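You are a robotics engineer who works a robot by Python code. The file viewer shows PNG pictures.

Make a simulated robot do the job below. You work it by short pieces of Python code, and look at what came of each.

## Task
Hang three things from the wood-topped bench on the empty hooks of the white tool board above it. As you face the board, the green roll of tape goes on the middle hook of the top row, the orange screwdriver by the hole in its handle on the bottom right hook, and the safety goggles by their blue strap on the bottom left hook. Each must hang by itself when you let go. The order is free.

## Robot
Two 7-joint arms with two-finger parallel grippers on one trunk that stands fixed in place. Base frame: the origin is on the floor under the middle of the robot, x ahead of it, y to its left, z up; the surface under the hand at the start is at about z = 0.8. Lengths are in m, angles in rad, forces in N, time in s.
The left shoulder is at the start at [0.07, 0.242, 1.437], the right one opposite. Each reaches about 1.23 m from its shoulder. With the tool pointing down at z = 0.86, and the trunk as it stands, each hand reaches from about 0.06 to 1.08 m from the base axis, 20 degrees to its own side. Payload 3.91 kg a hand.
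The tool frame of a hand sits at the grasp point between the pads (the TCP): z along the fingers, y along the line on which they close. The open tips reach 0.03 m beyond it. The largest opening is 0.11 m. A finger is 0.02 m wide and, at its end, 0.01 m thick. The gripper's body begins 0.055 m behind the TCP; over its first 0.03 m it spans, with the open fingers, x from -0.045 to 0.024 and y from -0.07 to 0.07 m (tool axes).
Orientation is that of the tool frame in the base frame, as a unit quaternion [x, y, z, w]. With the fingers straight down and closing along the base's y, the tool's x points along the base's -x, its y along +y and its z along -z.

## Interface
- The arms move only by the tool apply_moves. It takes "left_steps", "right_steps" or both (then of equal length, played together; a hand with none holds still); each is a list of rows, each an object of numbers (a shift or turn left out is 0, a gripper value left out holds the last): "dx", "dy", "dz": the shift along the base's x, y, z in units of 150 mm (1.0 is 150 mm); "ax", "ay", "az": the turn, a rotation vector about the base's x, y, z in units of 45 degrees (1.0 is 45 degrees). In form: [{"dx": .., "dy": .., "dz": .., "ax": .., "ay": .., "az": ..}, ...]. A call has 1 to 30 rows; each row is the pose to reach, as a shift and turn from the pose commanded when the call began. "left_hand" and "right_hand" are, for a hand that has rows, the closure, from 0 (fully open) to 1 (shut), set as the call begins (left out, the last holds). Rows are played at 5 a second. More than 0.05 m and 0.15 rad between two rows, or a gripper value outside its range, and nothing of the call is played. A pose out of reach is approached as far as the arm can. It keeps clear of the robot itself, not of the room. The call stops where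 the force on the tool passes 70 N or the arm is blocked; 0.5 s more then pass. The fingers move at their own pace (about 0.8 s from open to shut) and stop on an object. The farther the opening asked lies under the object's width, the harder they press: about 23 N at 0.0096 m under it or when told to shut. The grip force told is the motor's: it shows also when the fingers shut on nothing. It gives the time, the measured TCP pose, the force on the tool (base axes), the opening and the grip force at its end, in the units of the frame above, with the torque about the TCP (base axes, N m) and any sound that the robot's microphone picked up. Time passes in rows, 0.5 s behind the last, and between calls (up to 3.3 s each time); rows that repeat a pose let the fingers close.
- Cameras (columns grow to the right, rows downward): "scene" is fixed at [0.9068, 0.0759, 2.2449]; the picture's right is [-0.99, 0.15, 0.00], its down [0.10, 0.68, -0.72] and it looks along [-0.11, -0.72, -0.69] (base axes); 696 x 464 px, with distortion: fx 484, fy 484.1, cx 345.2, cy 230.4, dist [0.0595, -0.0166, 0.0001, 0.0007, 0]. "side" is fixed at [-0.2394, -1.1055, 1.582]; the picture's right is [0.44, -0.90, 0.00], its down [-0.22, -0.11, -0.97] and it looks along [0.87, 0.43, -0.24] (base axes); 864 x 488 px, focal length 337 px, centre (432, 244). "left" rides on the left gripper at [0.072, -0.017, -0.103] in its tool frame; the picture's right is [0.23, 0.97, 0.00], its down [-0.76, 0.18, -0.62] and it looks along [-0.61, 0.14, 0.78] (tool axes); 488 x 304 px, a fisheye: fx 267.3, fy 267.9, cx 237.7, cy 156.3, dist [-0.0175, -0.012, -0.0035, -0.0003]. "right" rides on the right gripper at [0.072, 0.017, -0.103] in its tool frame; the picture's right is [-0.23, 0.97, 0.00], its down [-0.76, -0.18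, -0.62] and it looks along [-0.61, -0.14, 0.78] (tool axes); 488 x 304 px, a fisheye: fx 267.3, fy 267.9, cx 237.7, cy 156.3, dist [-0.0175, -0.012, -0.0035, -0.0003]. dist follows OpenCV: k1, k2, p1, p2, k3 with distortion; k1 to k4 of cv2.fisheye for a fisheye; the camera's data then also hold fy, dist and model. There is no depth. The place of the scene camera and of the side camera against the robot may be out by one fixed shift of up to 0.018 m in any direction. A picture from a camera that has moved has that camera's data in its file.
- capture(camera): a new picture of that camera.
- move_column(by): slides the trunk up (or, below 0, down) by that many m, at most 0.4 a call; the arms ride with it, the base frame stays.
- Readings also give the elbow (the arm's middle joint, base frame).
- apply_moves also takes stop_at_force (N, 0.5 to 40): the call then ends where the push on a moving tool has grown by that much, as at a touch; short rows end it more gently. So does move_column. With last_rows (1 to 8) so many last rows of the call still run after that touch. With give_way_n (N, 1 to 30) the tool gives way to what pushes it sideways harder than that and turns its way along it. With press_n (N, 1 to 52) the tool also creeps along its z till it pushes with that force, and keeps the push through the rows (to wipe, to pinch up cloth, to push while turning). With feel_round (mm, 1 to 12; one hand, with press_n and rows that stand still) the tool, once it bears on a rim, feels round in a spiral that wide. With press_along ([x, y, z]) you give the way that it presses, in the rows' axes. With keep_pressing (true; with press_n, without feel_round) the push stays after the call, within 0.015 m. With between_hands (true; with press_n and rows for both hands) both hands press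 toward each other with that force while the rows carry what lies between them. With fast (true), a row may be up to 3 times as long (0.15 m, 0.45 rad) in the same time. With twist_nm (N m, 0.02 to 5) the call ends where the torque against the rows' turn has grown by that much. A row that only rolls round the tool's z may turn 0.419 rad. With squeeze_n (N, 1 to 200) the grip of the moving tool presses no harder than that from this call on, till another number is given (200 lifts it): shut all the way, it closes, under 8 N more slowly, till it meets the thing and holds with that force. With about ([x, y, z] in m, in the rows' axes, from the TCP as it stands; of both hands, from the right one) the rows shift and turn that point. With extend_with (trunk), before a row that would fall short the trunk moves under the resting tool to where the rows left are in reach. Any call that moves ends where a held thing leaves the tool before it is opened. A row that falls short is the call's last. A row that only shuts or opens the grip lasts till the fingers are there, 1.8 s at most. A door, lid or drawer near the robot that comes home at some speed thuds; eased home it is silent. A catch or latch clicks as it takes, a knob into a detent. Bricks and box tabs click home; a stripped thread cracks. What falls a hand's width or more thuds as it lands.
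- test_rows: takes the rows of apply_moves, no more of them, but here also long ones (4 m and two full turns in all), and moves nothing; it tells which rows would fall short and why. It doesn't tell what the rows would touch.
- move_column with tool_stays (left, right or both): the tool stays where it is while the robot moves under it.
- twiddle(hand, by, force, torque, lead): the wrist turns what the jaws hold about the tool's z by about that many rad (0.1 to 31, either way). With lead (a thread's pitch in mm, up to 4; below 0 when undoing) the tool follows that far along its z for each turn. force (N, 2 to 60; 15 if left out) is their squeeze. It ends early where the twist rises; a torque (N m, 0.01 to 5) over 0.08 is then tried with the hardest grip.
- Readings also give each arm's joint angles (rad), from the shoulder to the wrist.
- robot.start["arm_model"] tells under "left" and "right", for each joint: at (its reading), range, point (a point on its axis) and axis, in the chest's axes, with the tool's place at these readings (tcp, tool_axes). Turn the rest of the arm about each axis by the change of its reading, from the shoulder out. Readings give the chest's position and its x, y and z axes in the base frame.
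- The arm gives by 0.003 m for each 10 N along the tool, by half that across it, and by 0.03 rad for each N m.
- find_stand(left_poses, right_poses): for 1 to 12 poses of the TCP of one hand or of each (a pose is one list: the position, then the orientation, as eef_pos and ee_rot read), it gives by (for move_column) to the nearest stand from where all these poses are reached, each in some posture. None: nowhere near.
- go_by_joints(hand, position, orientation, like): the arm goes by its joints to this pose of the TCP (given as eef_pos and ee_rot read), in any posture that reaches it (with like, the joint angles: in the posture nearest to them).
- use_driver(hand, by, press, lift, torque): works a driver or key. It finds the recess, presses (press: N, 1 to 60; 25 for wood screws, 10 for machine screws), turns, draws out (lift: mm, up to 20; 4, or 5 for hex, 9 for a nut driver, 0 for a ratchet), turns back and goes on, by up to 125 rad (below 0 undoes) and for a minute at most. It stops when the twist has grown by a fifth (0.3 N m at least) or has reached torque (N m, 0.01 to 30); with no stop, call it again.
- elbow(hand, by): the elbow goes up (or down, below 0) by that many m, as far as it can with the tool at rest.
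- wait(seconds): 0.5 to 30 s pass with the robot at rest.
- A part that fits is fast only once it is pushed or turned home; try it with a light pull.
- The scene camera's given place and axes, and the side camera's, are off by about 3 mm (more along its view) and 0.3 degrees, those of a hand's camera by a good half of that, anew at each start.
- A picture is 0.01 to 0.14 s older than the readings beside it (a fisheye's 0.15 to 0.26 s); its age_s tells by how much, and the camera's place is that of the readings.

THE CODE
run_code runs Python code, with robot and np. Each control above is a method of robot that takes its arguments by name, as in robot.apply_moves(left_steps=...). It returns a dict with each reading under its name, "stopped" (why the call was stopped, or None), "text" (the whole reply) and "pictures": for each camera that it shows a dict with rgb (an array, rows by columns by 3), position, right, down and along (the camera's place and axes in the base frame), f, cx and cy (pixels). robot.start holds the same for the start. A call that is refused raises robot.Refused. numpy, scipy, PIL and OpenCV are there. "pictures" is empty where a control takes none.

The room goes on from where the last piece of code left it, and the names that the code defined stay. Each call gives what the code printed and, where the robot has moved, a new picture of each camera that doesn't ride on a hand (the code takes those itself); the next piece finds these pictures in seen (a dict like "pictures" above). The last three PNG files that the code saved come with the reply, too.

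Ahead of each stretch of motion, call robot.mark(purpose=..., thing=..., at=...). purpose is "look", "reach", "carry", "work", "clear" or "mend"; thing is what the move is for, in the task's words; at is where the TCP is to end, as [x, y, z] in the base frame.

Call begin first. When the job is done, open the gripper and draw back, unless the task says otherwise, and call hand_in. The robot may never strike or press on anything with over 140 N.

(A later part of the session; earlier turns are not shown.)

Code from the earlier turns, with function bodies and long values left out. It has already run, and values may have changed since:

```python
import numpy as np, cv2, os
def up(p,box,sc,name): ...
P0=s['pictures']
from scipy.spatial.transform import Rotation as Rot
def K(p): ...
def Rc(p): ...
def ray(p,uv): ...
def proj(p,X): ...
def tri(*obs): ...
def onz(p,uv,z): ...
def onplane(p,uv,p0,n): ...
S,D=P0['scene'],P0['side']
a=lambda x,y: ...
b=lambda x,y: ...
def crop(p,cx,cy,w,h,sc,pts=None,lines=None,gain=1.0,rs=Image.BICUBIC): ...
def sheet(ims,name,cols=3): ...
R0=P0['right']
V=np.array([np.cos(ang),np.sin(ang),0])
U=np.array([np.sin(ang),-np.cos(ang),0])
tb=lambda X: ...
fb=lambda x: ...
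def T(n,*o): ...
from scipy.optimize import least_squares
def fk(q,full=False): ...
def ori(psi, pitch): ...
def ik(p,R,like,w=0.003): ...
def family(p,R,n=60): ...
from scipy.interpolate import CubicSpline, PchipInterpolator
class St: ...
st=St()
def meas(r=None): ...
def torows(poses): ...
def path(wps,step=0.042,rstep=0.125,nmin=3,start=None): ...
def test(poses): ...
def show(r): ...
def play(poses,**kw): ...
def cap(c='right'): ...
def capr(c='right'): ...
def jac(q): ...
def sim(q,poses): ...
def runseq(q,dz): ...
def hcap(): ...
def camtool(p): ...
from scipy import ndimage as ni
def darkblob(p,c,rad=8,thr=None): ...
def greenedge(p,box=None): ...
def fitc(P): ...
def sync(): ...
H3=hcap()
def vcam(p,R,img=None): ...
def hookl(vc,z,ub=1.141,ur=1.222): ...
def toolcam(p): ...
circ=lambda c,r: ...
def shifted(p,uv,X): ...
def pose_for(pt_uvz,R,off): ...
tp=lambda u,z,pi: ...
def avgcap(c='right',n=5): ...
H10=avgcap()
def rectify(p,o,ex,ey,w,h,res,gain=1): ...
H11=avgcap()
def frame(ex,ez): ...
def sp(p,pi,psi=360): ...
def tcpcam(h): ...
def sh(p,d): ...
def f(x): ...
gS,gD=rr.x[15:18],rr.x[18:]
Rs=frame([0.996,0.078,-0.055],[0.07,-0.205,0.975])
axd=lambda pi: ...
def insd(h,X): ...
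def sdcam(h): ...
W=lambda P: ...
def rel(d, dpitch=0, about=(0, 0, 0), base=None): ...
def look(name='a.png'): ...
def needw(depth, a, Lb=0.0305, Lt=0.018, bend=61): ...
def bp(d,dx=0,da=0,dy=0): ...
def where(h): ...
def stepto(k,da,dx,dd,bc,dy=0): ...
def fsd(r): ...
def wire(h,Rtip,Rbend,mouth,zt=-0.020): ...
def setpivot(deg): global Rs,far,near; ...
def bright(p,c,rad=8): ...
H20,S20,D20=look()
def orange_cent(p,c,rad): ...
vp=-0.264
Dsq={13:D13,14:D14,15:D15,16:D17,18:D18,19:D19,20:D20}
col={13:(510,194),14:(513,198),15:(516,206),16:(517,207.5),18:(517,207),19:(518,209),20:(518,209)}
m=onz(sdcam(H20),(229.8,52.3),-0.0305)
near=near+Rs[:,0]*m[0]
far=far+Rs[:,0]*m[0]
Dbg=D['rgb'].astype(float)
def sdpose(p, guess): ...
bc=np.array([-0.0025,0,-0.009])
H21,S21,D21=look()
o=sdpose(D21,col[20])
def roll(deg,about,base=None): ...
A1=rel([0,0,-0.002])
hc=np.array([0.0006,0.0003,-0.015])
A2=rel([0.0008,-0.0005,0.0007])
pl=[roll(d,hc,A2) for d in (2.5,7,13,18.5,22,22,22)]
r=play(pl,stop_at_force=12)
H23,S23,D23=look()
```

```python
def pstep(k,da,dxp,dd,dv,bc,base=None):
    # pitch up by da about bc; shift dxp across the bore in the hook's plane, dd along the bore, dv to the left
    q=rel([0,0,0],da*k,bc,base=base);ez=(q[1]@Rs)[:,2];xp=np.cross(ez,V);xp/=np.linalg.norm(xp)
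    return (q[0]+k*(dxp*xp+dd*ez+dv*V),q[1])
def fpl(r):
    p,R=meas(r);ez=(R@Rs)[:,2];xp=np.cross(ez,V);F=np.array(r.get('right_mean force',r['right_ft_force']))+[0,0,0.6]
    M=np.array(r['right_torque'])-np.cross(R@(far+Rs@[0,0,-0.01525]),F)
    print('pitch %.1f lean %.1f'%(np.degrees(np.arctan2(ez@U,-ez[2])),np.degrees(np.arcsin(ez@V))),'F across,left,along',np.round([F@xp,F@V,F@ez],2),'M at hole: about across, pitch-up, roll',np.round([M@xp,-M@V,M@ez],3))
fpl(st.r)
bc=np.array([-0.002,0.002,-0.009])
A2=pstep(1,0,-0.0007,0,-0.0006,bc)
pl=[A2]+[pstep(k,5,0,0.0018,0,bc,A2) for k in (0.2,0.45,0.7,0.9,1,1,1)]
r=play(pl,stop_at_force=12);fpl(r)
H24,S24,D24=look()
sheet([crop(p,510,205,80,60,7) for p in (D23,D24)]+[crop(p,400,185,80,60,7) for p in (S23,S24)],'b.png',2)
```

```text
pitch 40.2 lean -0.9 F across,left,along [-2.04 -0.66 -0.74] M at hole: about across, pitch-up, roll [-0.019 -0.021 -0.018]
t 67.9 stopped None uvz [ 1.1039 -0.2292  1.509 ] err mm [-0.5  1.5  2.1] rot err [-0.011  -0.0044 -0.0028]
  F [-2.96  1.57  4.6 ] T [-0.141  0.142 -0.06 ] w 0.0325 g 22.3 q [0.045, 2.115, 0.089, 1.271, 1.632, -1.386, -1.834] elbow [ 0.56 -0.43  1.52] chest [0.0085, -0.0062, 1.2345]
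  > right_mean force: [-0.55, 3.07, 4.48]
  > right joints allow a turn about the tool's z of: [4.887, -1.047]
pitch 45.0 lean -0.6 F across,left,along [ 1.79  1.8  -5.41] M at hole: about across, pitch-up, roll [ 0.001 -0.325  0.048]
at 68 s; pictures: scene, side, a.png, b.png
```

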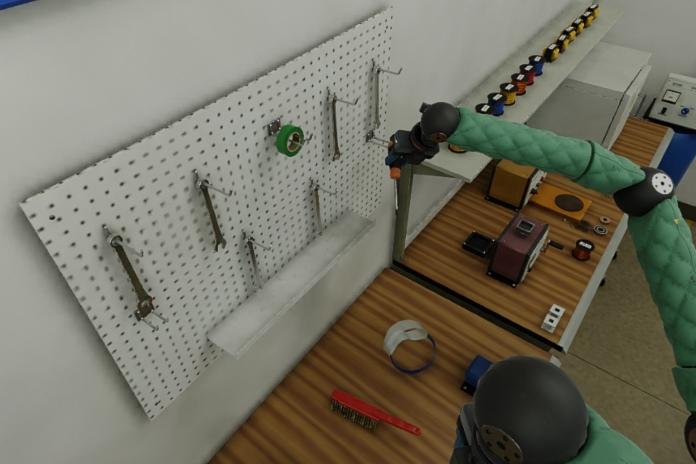

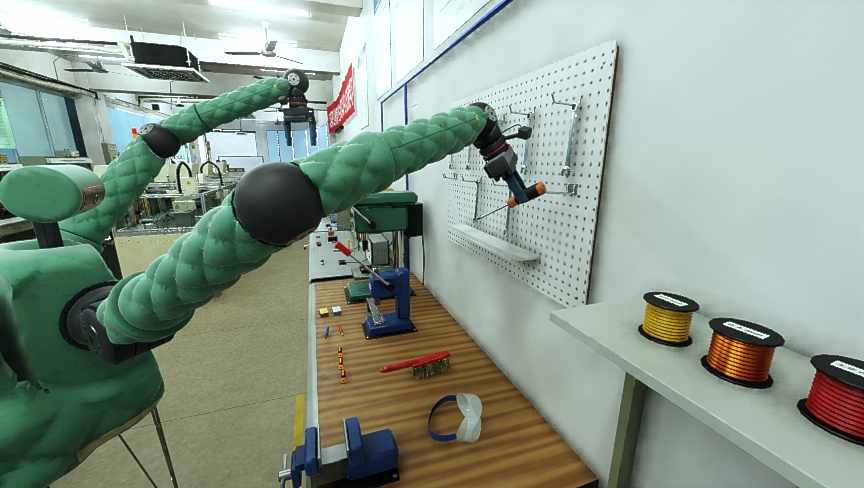

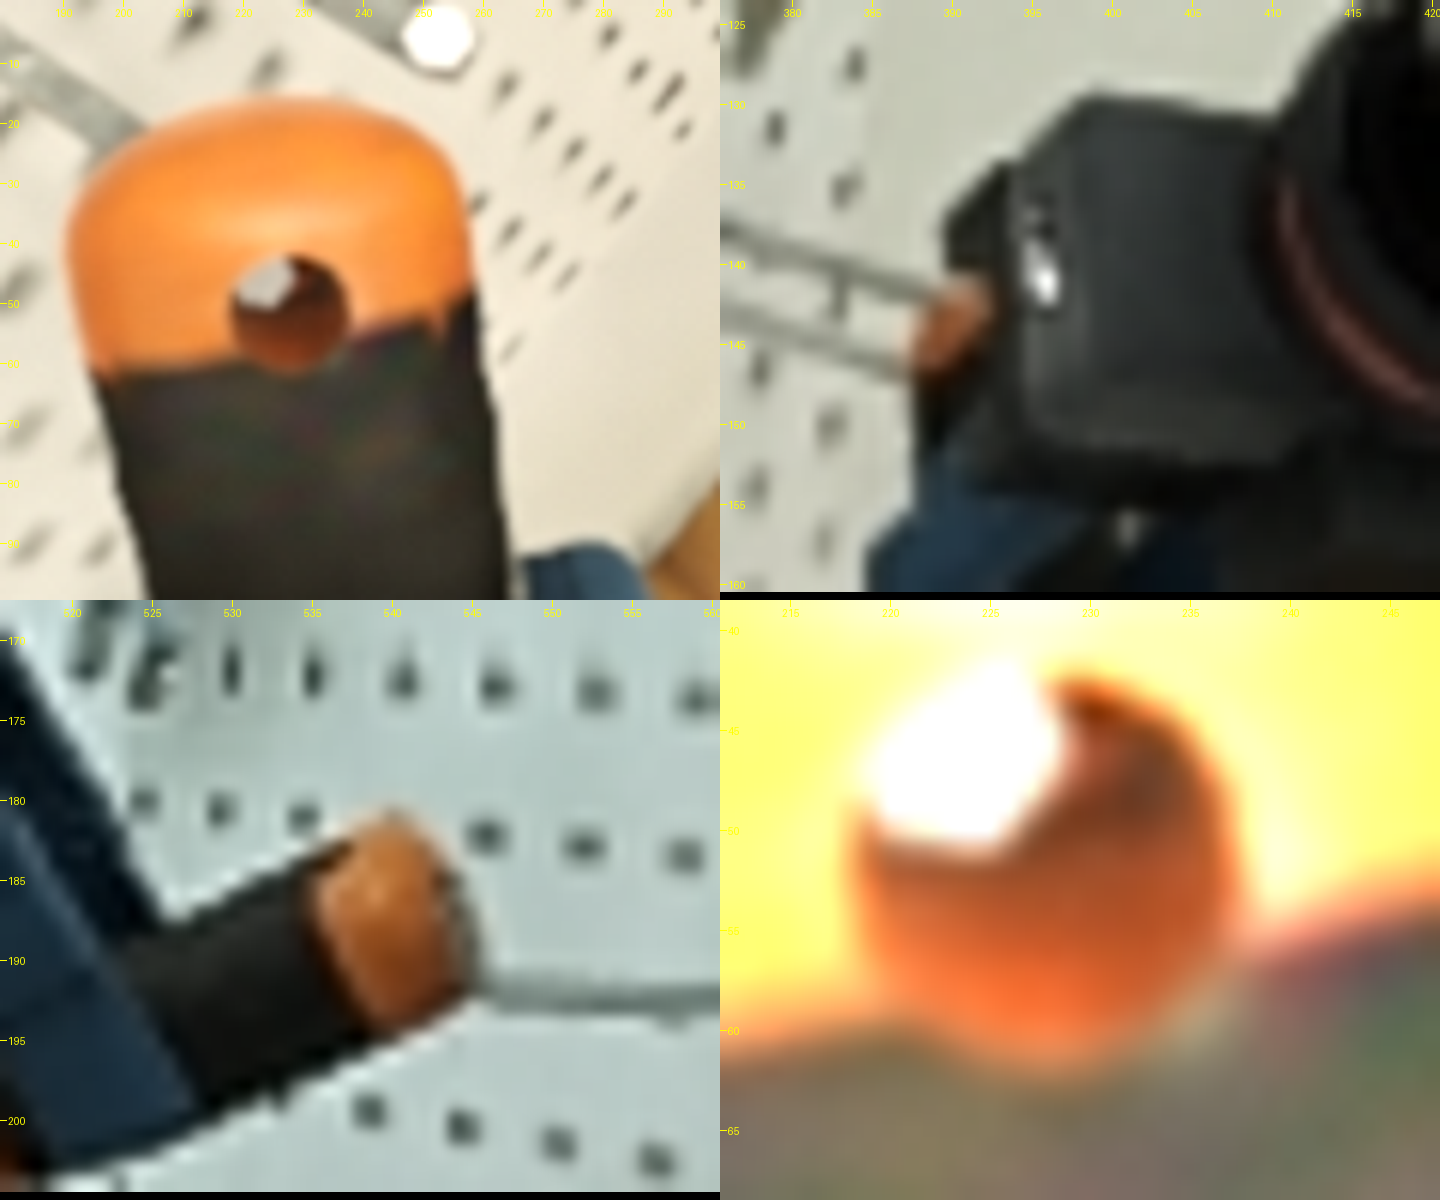

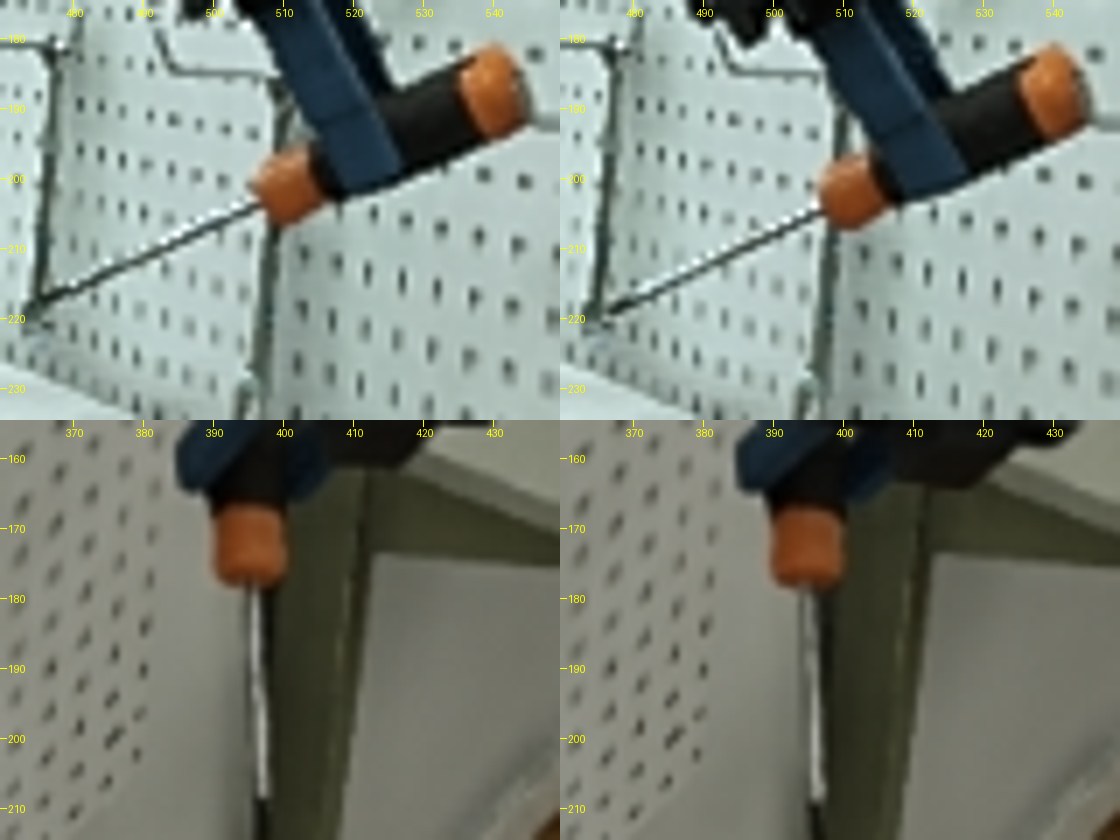

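```python
A2=pstep(1,0,0.0003,0,0.0004,bc)
pl=[roll(-d,hc,A2) for d in (2.5,7,13.5,20,26.5,33,39,43,45,45,45)]
r=play(pl,stop_at_force=12);fpl(r)
H25,S25,D25=look();print(sdpose(D25,col[20]))
sheet([crop(p,510,212,80,80,7) for p in (D21,D25)],'b.png',2)
```

```text
t 70.3 stopped None uvz [ 1.0923 -0.2582  1.4978] err mm [-0.8  1.1  1.9] rot err [ 0.0098 -0.0143  0.0025]
  F [-0.84  1.98  5.2 ] T [ 0.134 -0.078  0.02 ] w 0.0325 g 22.0 q [0.206, 2.093, -0.056, 1.41, 1.45, -1.302, -2.503] elbow [ 0.54 -0.47  1.51] chest [0.0082, -0.0048, 1.2371]
  > right_mean force: [0.36, 0.93, 6.11]
  > right joints allow a turn about the tool's z of: [5.585, -0.349]
pitch 45.6 lean 0.5 F across,left,along [ 4.51  0.91 -4.97] M at hole: about across, pitch-up, roll [ 0.112 -0.228  0.143]
(array([518.8832, 209.6054]), np.float64(41.9669095478091), np.float64(-3.8001107620989973), np.float64(9.527827135834059))
at 70 s; pictures: scene, side, a.png, b.png
```

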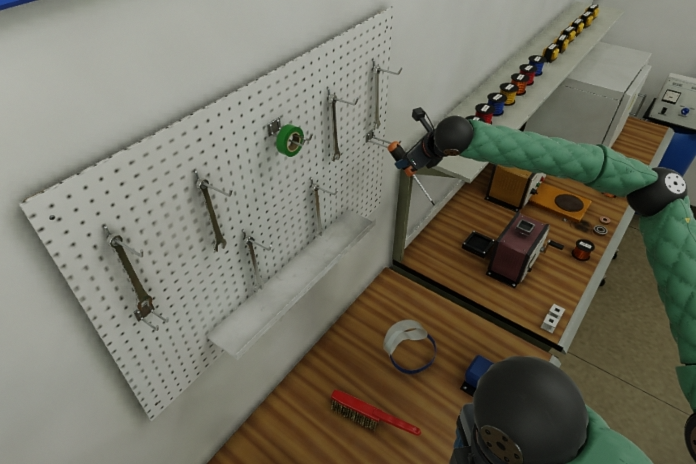

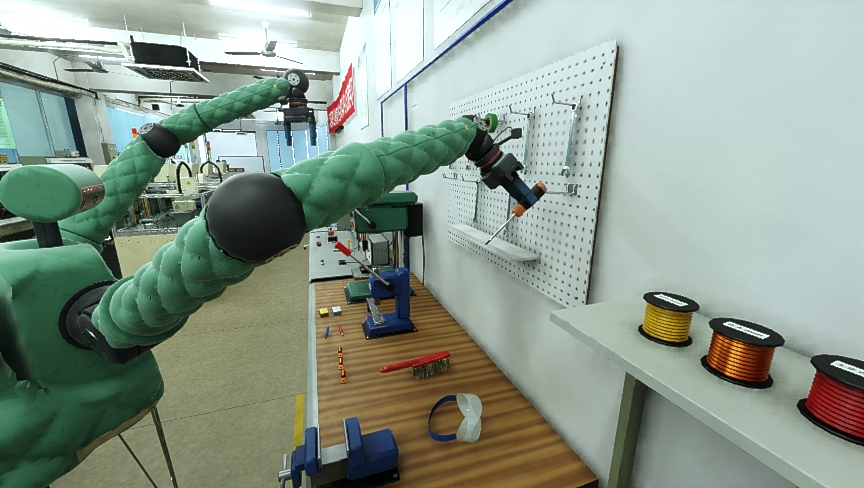

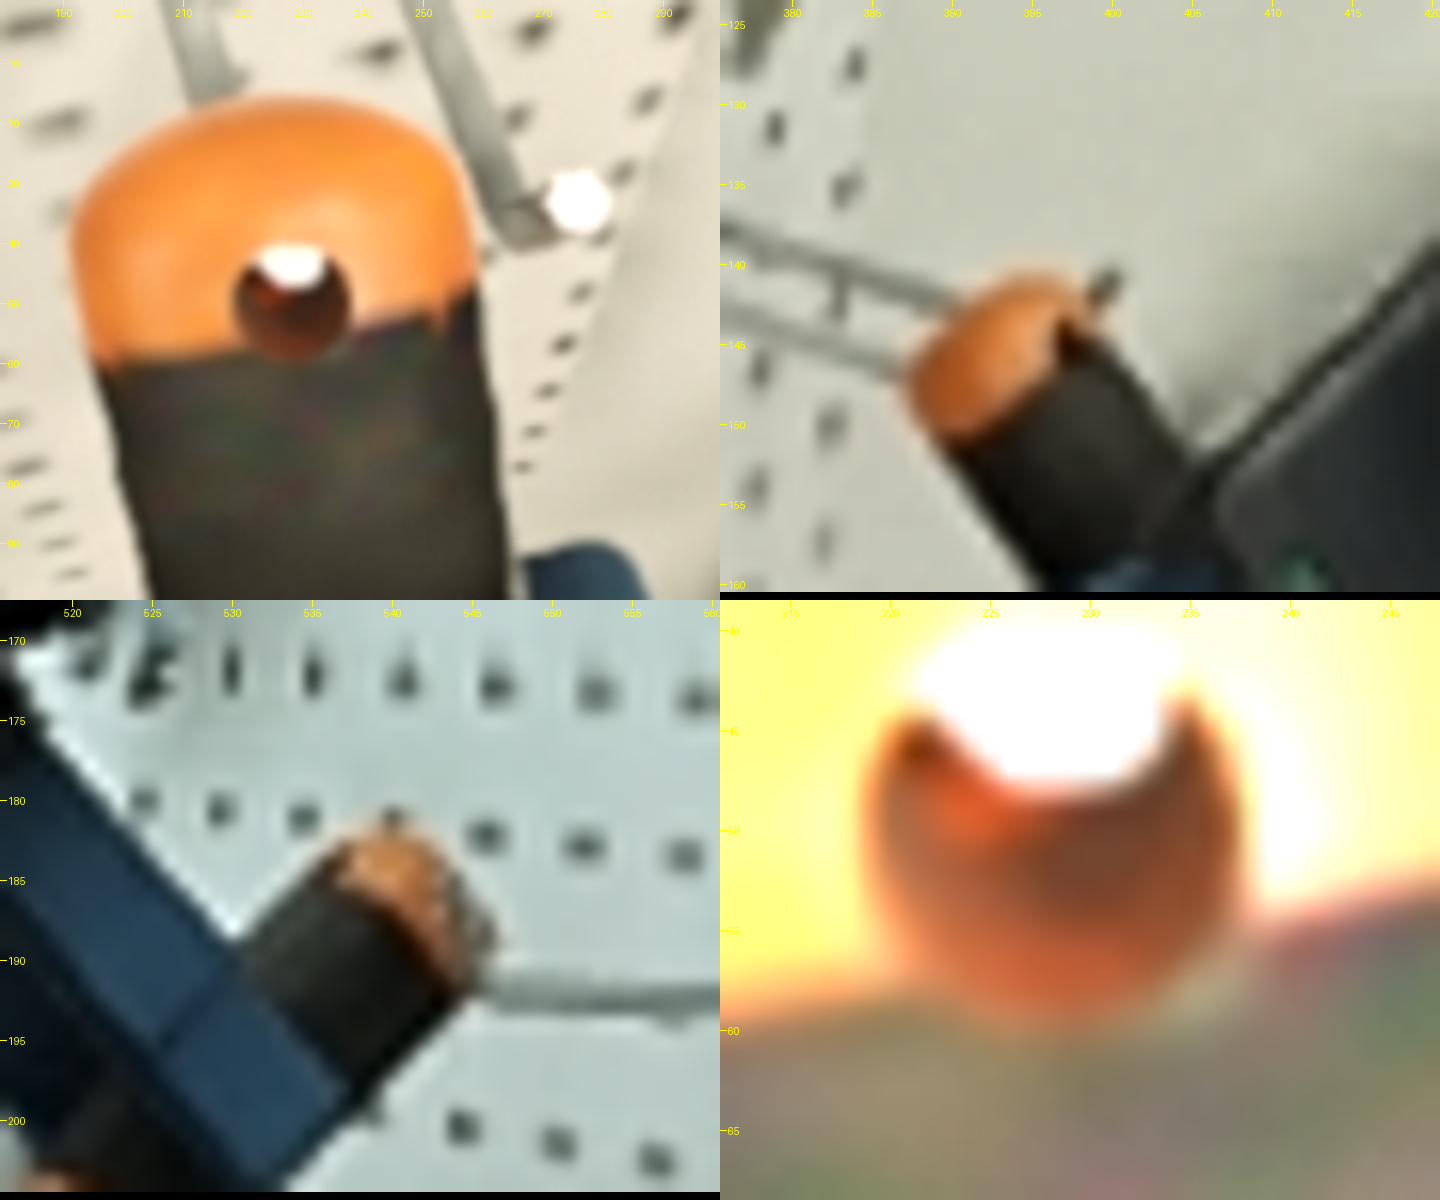

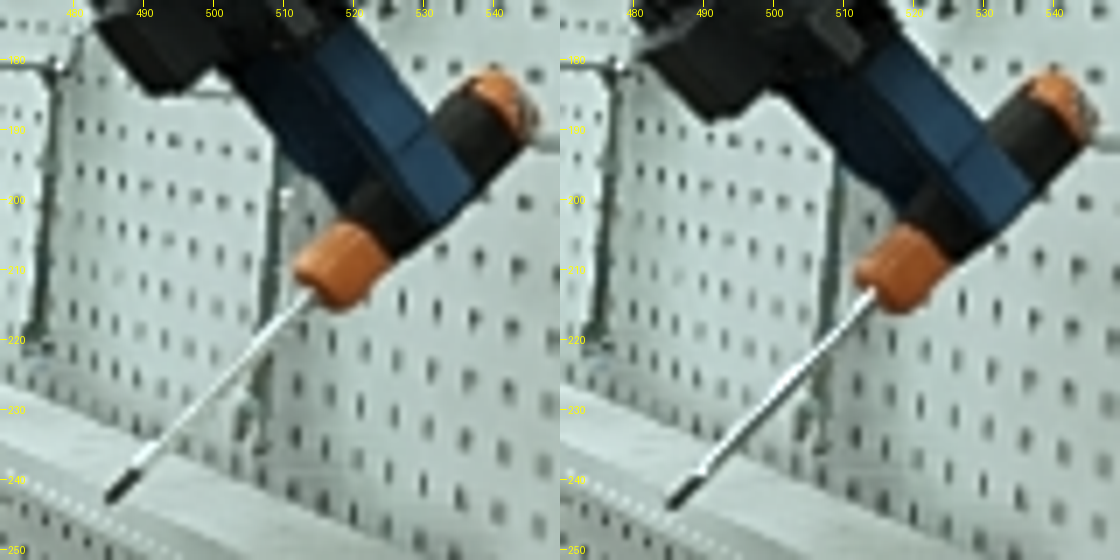

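```python
A1=pstep(1,0,0.0008,-0.002,0,bc)
zt=st.R[:,2]
back=(st.p-0.075*zt,st.R)
robot.mark(purpose='clear',thing='orange screwdriver',at=[float(x) for x in back[0]])
r=play([A1,A1,A1,A1]+path([back],step=0.03,start=A1),right_hand=0.3)
H26,S26,D26=avgcap(n=2),avgcap('scene',2),avgcap('side',2);print(sdpose(D26,col[20]))
sheet([crop(H26,244,100,240,200,3),crop(D26,515,212,100,85,7),crop(S26,405,165,100,85,7)],'a.png',2)
```

```text
t 72.6 stopped None uvz [ 1.0449 -0.2431  1.5486] err mm [ 1.2  0.6 -1.4] rot err [ 0.005  -0.0122  0.0004]
  F [ 1.63 -0.08  0.7 ] T [-0.014  0.     0.   ] w 0.0766 g 0.0 q [0.262, 2.149, -0.033, 1.463, 1.489, -1.386, -2.492] elbow [ 0.51 -0.47  1.53] chest [0.0081, -0.0077, 1.2362]
  > right joints allow a turn about the tool's z of: [5.585, -0.349]
(array([519.0315, 209.5375]), np.float64(41.549209997936785), np.float64(-4.161002567054148), np.float64(10.20010496235522))
at 73 s; pictures: scene, side, a.png
```

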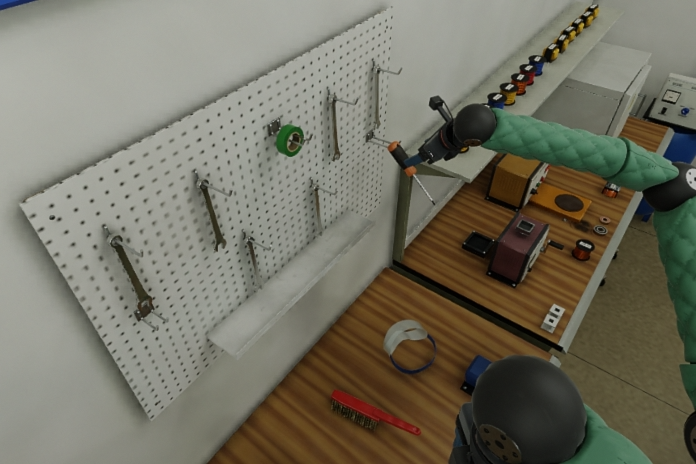

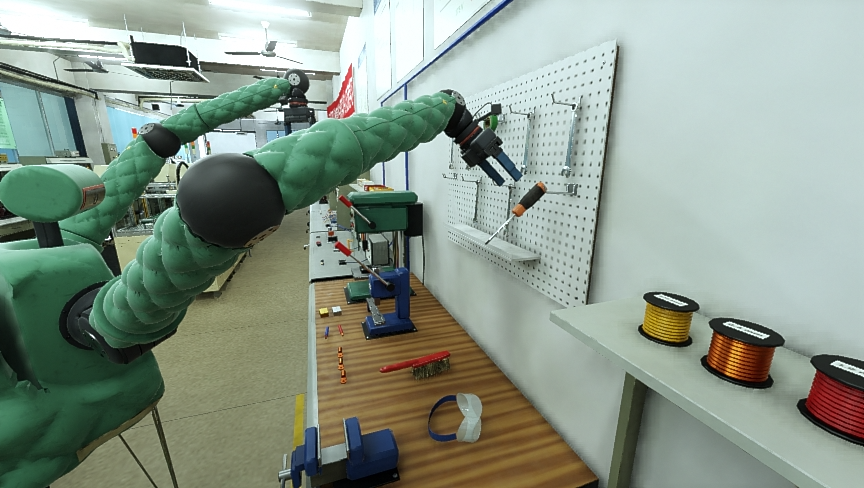

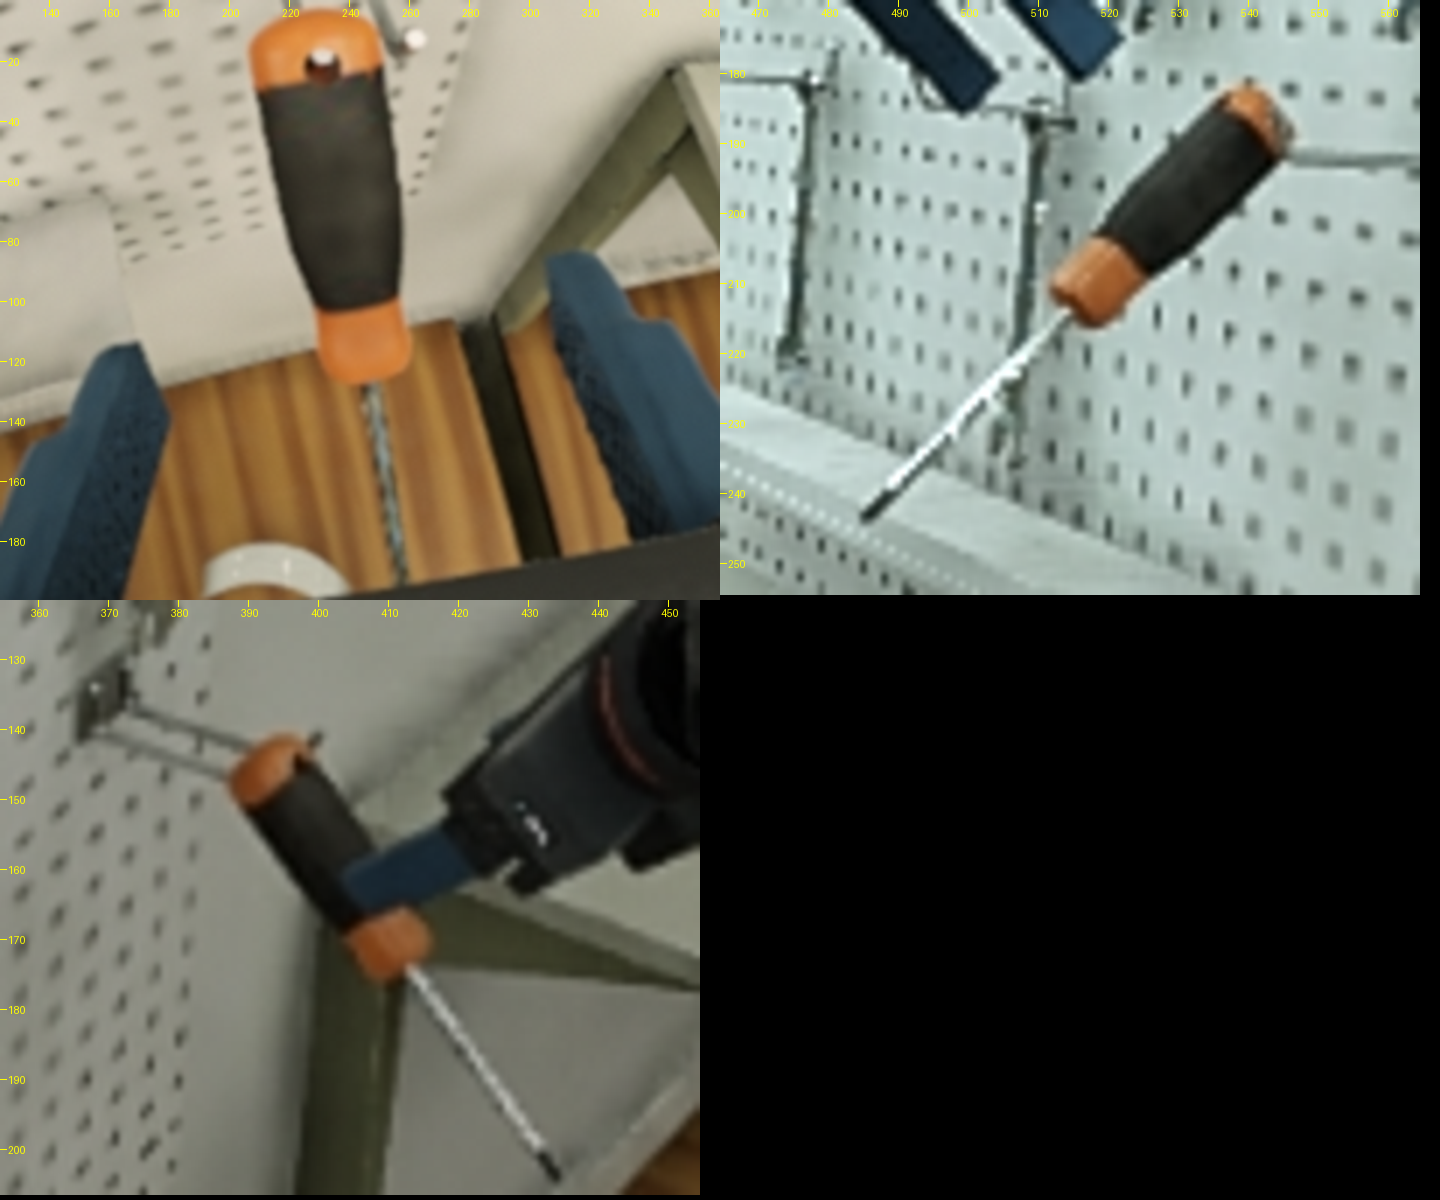

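```python
gB=fb([0.0107,-0.0064,-0.003])
gc=np.array([0.970,-0.179,0.84]);gf=np.array([0.92,-0.393,0]);gl=np.array([0.393,0.92,0])
ims=[rectify(p,fb(gc+[0,0,dz]),fb(-gl),fb(-gf),480,480,0.0005,1.2) for p,dz in ((R0,0),(sh(S26,gB),0),(sh(D26,gB),0),(H10,0),(H10,0.03),(H26,0.02))]
sheet(ims,'a.png',3)
sheet([crop(H10,420,90,136,180,4),crop(H11,430,120,116,200,4),crop(H3,410,50,156,100,4)],'b.png',3)
T('strapL top',(H10,(404,61.5)),(H11,(448,112)));T('strapL bot',(H10,(393.5,49)),(H11,(436,92)))
print(tb(onz(H10,(483,142.5),0.846)),tb(onz(H10,(475,130.5),0.826)))
```

```text
strapL top base [ 0.6334 -0.7802  0.8423] uvz [ 0.999  -0.1091  0.8423] [0.0013 0.0013]
strapL bot base [ 0.6382 -0.7822  0.8289] uvz [ 1.0038 -0.1071  0.8289] [0.0009 0.0009]
[ 0.9398 -0.2475  0.846 ] [ 0.9411 -0.2507  0.826 ]
at 73 s; pictures: a.png, b.png
```

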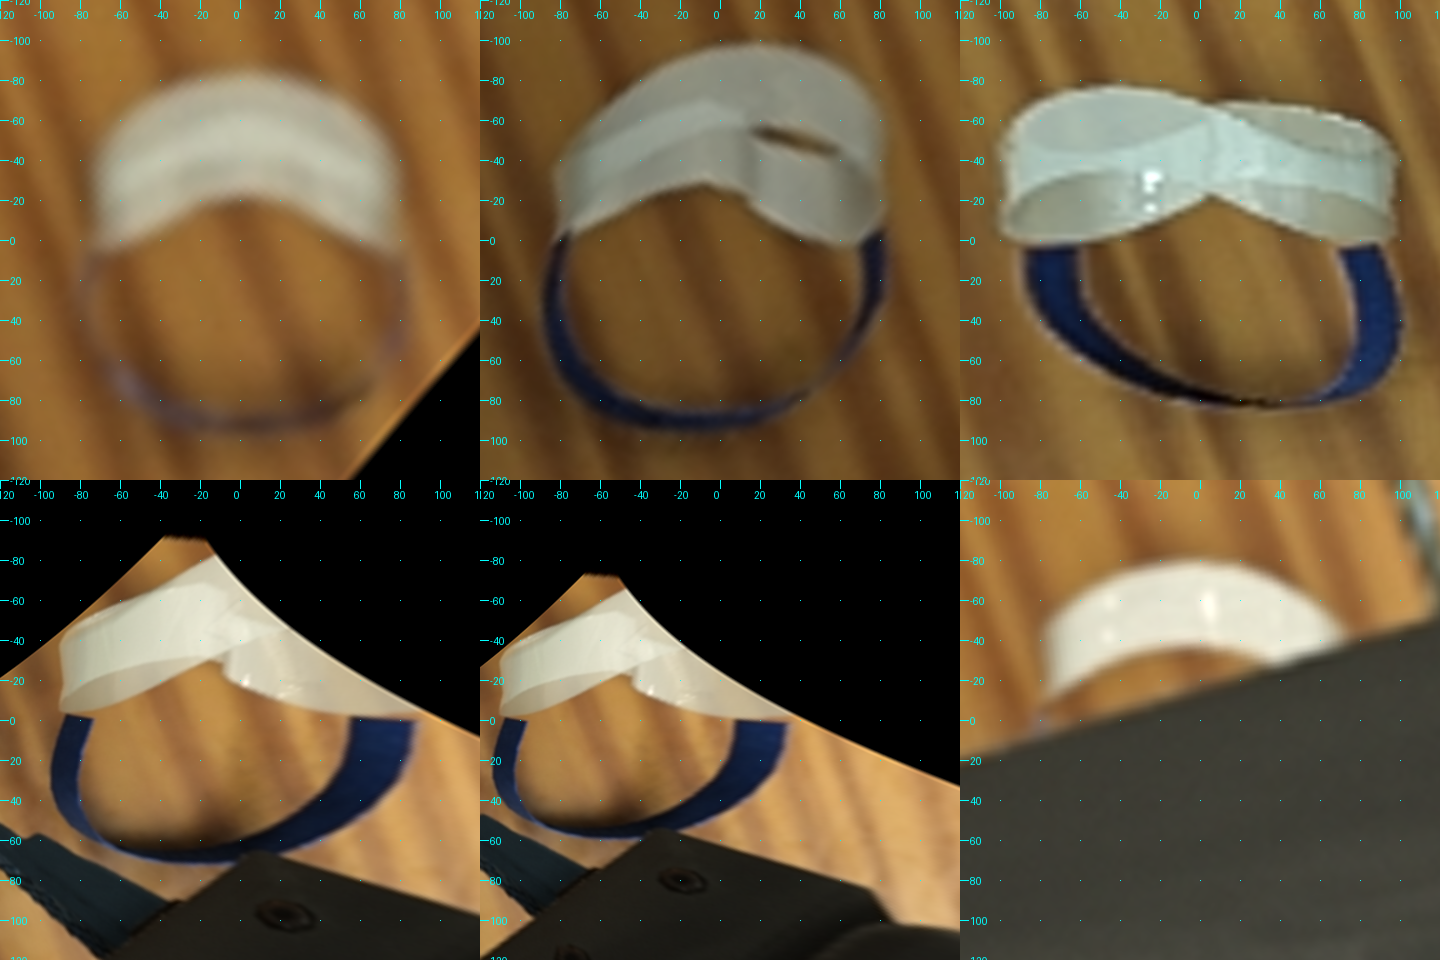

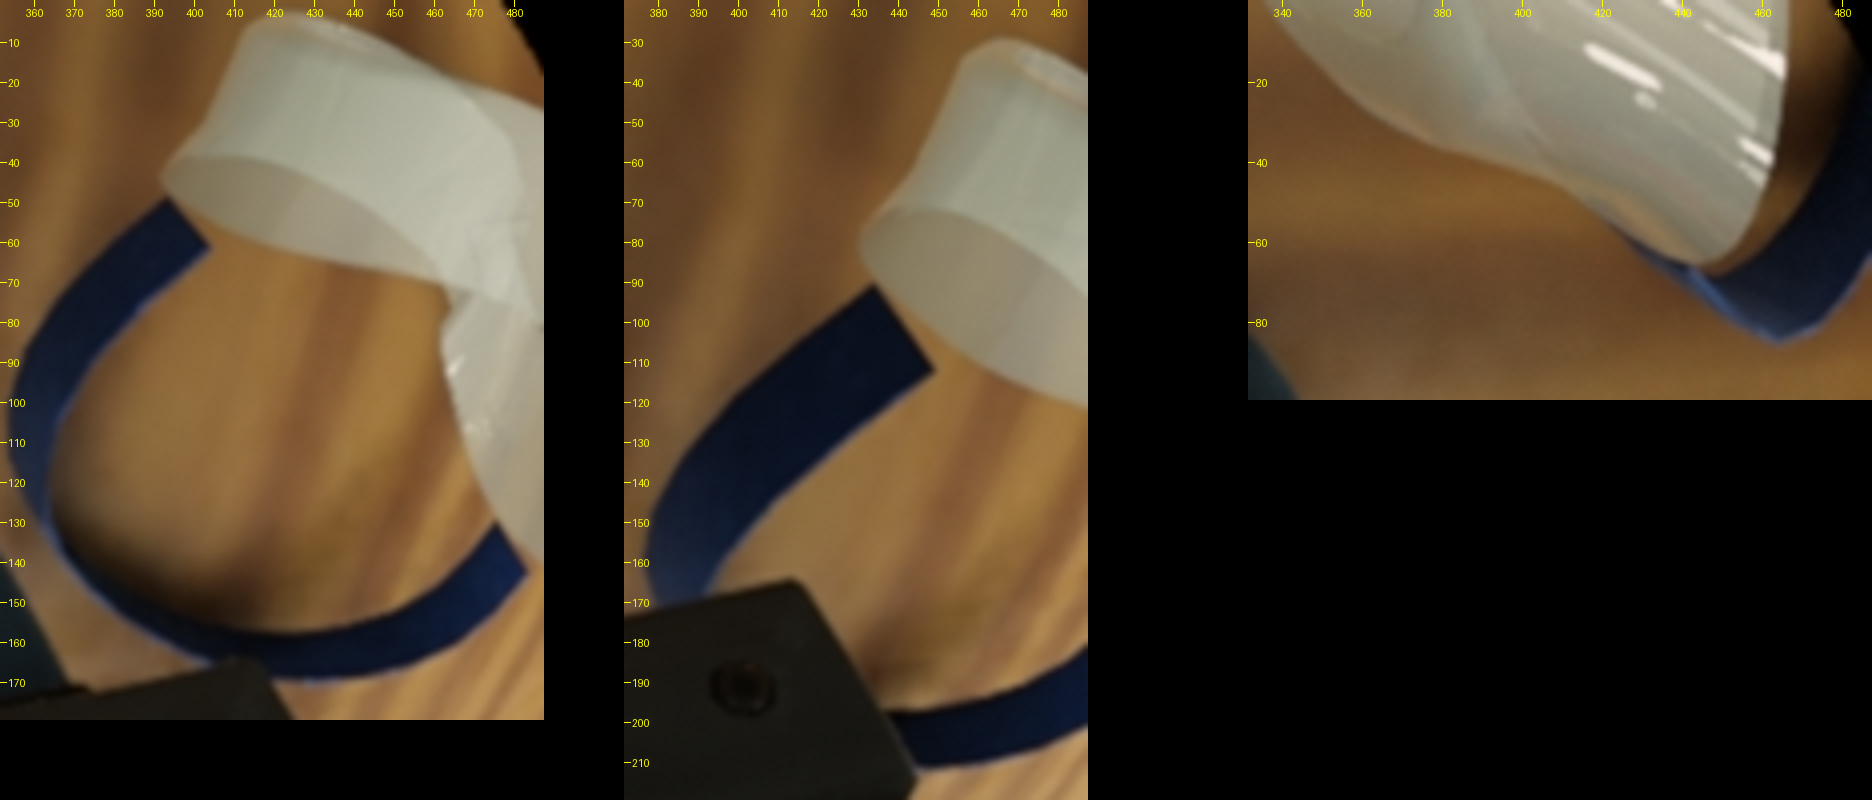

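```python
L0=P0['left']
T('press knob',(D,(342,248)),(L0,(196,22)));T('drill knob',(D,(345,201)),(L0,(258,167)));T('press top',(D,(402,269)),(L0,(152,72)))
# strap: blue pixels in several views, fit a centre line
def bluepx(p,box):
    im=p['rgb'].astype(float);m=(im[...,2]>im[...,0]+8)&(im[...,2]>im[...,1]*1.25)
    yy,xx=np.nonzero(m);k=(xx>box[0])&(xx<box[2])&(yy>box[1])&(yy<box[3]);return np.c_[xx[k],yy[k]]
views=[(H10,bluepx(H10,(345,40,488,175))[::6]),(sh(S26,gB),bluepx(S26,(380,325,442,380))),(sh(D26,gB),bluepx(D26,(420,388,460,446)))]
th=np.linspace(-1,1,200);kn=np.linspace(0,1,5)
def strap(x):
    c=np.array([x[0],x[1],0]);an=x[2];r_=CubicSpline(kn,x[3:8],bc_type=((1,0),'natural'))(abs(th));z=np.interp(abs(th),kn,x[8:13])
    A=an+th*np.radians(100);return c+np.c_[r_*np.cos(A),r_*np.sin(A),z]
def f(x):
    P=fb(strap(x));o=[]
    for p,px in views:
        q=proj(p,P);dd=np.linalg.norm(px[:,None]-q[None],axis=2);o.append(dd.min(1)*np.linalg.norm(P[100]-p['position'])/p['f']*1000/np.sqrt(len(px)))
    return np.r_[np.concatenate(o),(x[:2]-(gc-0.013*gf)[:2])*300,(x[2]-np.radians(157))*10]
x=least_squares(f,np.r_[(gc-0.013*gf)[:2],np.radians(157),[.075]*5,[.812,.815,.82,.83,.838]],x_scale=0.01).x;print(x)
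SP=strap(x);i=100+int(100*26/100);tg=SP[i+3]-SP[i-3];print('apex',SP[100],'grip',SP[i],'tangent az',np.degrees(np.arctan2(tg[1],tg[0])))
sheet([crop(H10,420,105,136,150,4,lines=[fb(SP)],pts=fb(SP[[100,i]])),crop(sh(D26,gB),450,418,68,75,8,lines=[fb(SP)]),crop(sh(S26,gB),410,348,68,75,8,lines=[fb(SP)])],'a.png',3)
```

```text
press knob base [ 0.7989 -0.1967  1.2343] uvz [0.7062 0.4221 1.2343] [0.0057 0.0057]
drill knob base [1.1308 0.0552 1.378 ] uvz [0.765  0.8346 1.378 ] [0.0061 0.0061]
press top base [ 1.028  -0.3377  1.0969] uvz [0.9683 0.483  1.0969] [0.0038 0.0038]
[ 0.9581 -0.1733  2.739   0.0672  0.0701  0.0784  0.082   0.0783  0.8194  0.8131  0.8181  0.8308  0.8376]
apex [ 0.8961 -0.1475  0.8193] grip [ 0.8878 -0.1777  0.8134] tangent az -99.26619230043164
at 73 s; pictures: a.png
```

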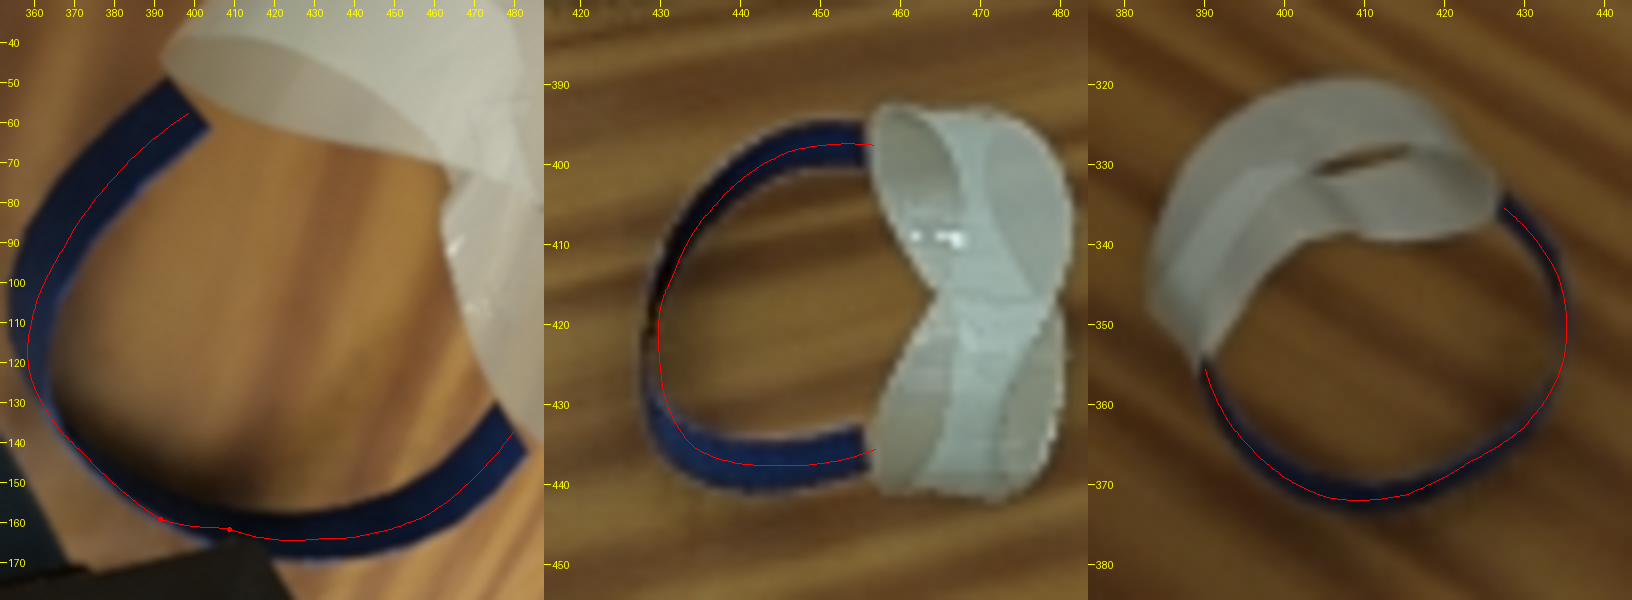

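```python
SPH=[([0,0.035,0.015],0.022),([0,-0.035,0.015],0.022),([-0.01,0.045,-0.075],0.05),([-0.01,-0.045,-0.075],0.05),([0.082,0.019,-0.116],0.025),([0,0,-0.13],0.05),([0,0,-0.19],0.06)]
sdl=fb(np.linspace([0.993,-0.264,1.385],[1.14,-0.264,1.515],20))
def clear(pl): return [round(min(np.linalg.norm(sdl-(p+R@np.array(c)),axis=1).min()-r_ for c,r_ in SPH),3) for p,R in pl]
st.p=(st.p+meas()[0])/2;st.R=meas()[1]
pre=(fb([0.886,-0.180,0.895]),ori(265,0))
pl=path([(fb([0.91,-0.20,1.52]),ori(340,36)),(fb([0.845,-0.175,1.33]),ori(310,24)),(fb([0.86,-0.177,1.08]),ori(278,8)),pre])
print(clear(pl))
tr=robot.test_rows(right_steps=torows(pl+[(fb([0.886,-0.18,0.82]),ori(265,0))]));print(tr['text'])
if 'every row' in tr['text'] and min(clear(pl))>0.03:
    robot.mark(purpose='reach',thing='safety goggles',at=[float(x) for x in fb([0.886,-0.18,0.836])])
    r=play(pl,right_hand=0.6)
    H27=avgcap(n=3);crop(H27,244,152,488,304,3,lines=[fb(SP)]).save('a.png')
    rectify(H27,fb([0.886,-0.18,0.82]),-V,-U,800,800,0.00025,1.3).save('b.png')
```

```text
[np.float64(0.068), np.float64(0.082), np.float64(0.102), np.float64(0.116), np.float64(0.124), np.float64(0.125), np.float64(0.126), np.float64(0.134), np.float64(0.139), np.float64(0.147), np.float64(0.14), np.float64(0.137), np.float64(0.143), np.float64(0.15), np.float64(0.147), np.float64(0.152), np.float64(0.166), np.float64(0.186), np.float64(0.211), np.float64(0.239), np.float64(0.259), np.float64(0.269)]
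every row is in reach
t 78.1 stopped None uvz [ 0.8862 -0.1797  0.8947] err mm [ 0.2  0.3 -0.3] rot err [-0.0028  0.0035  0.0053]
  F [-0.14 -0.14 -0.4 ] T [ 0.028 -0.     0.03 ] w 0.0436 g 0.1 q [0.524, 1.772, -0.967, 1.878, 1.611, -1.105, -0.55] elbow [ 0.58 -0.52  1.32] chest [0.0081, -0.0079, 1.2361]
  > right joints allow a turn about the tool's z of: [3.491, -2.443]
at 78 s; pictures: scene, side, a.png, b.png
```

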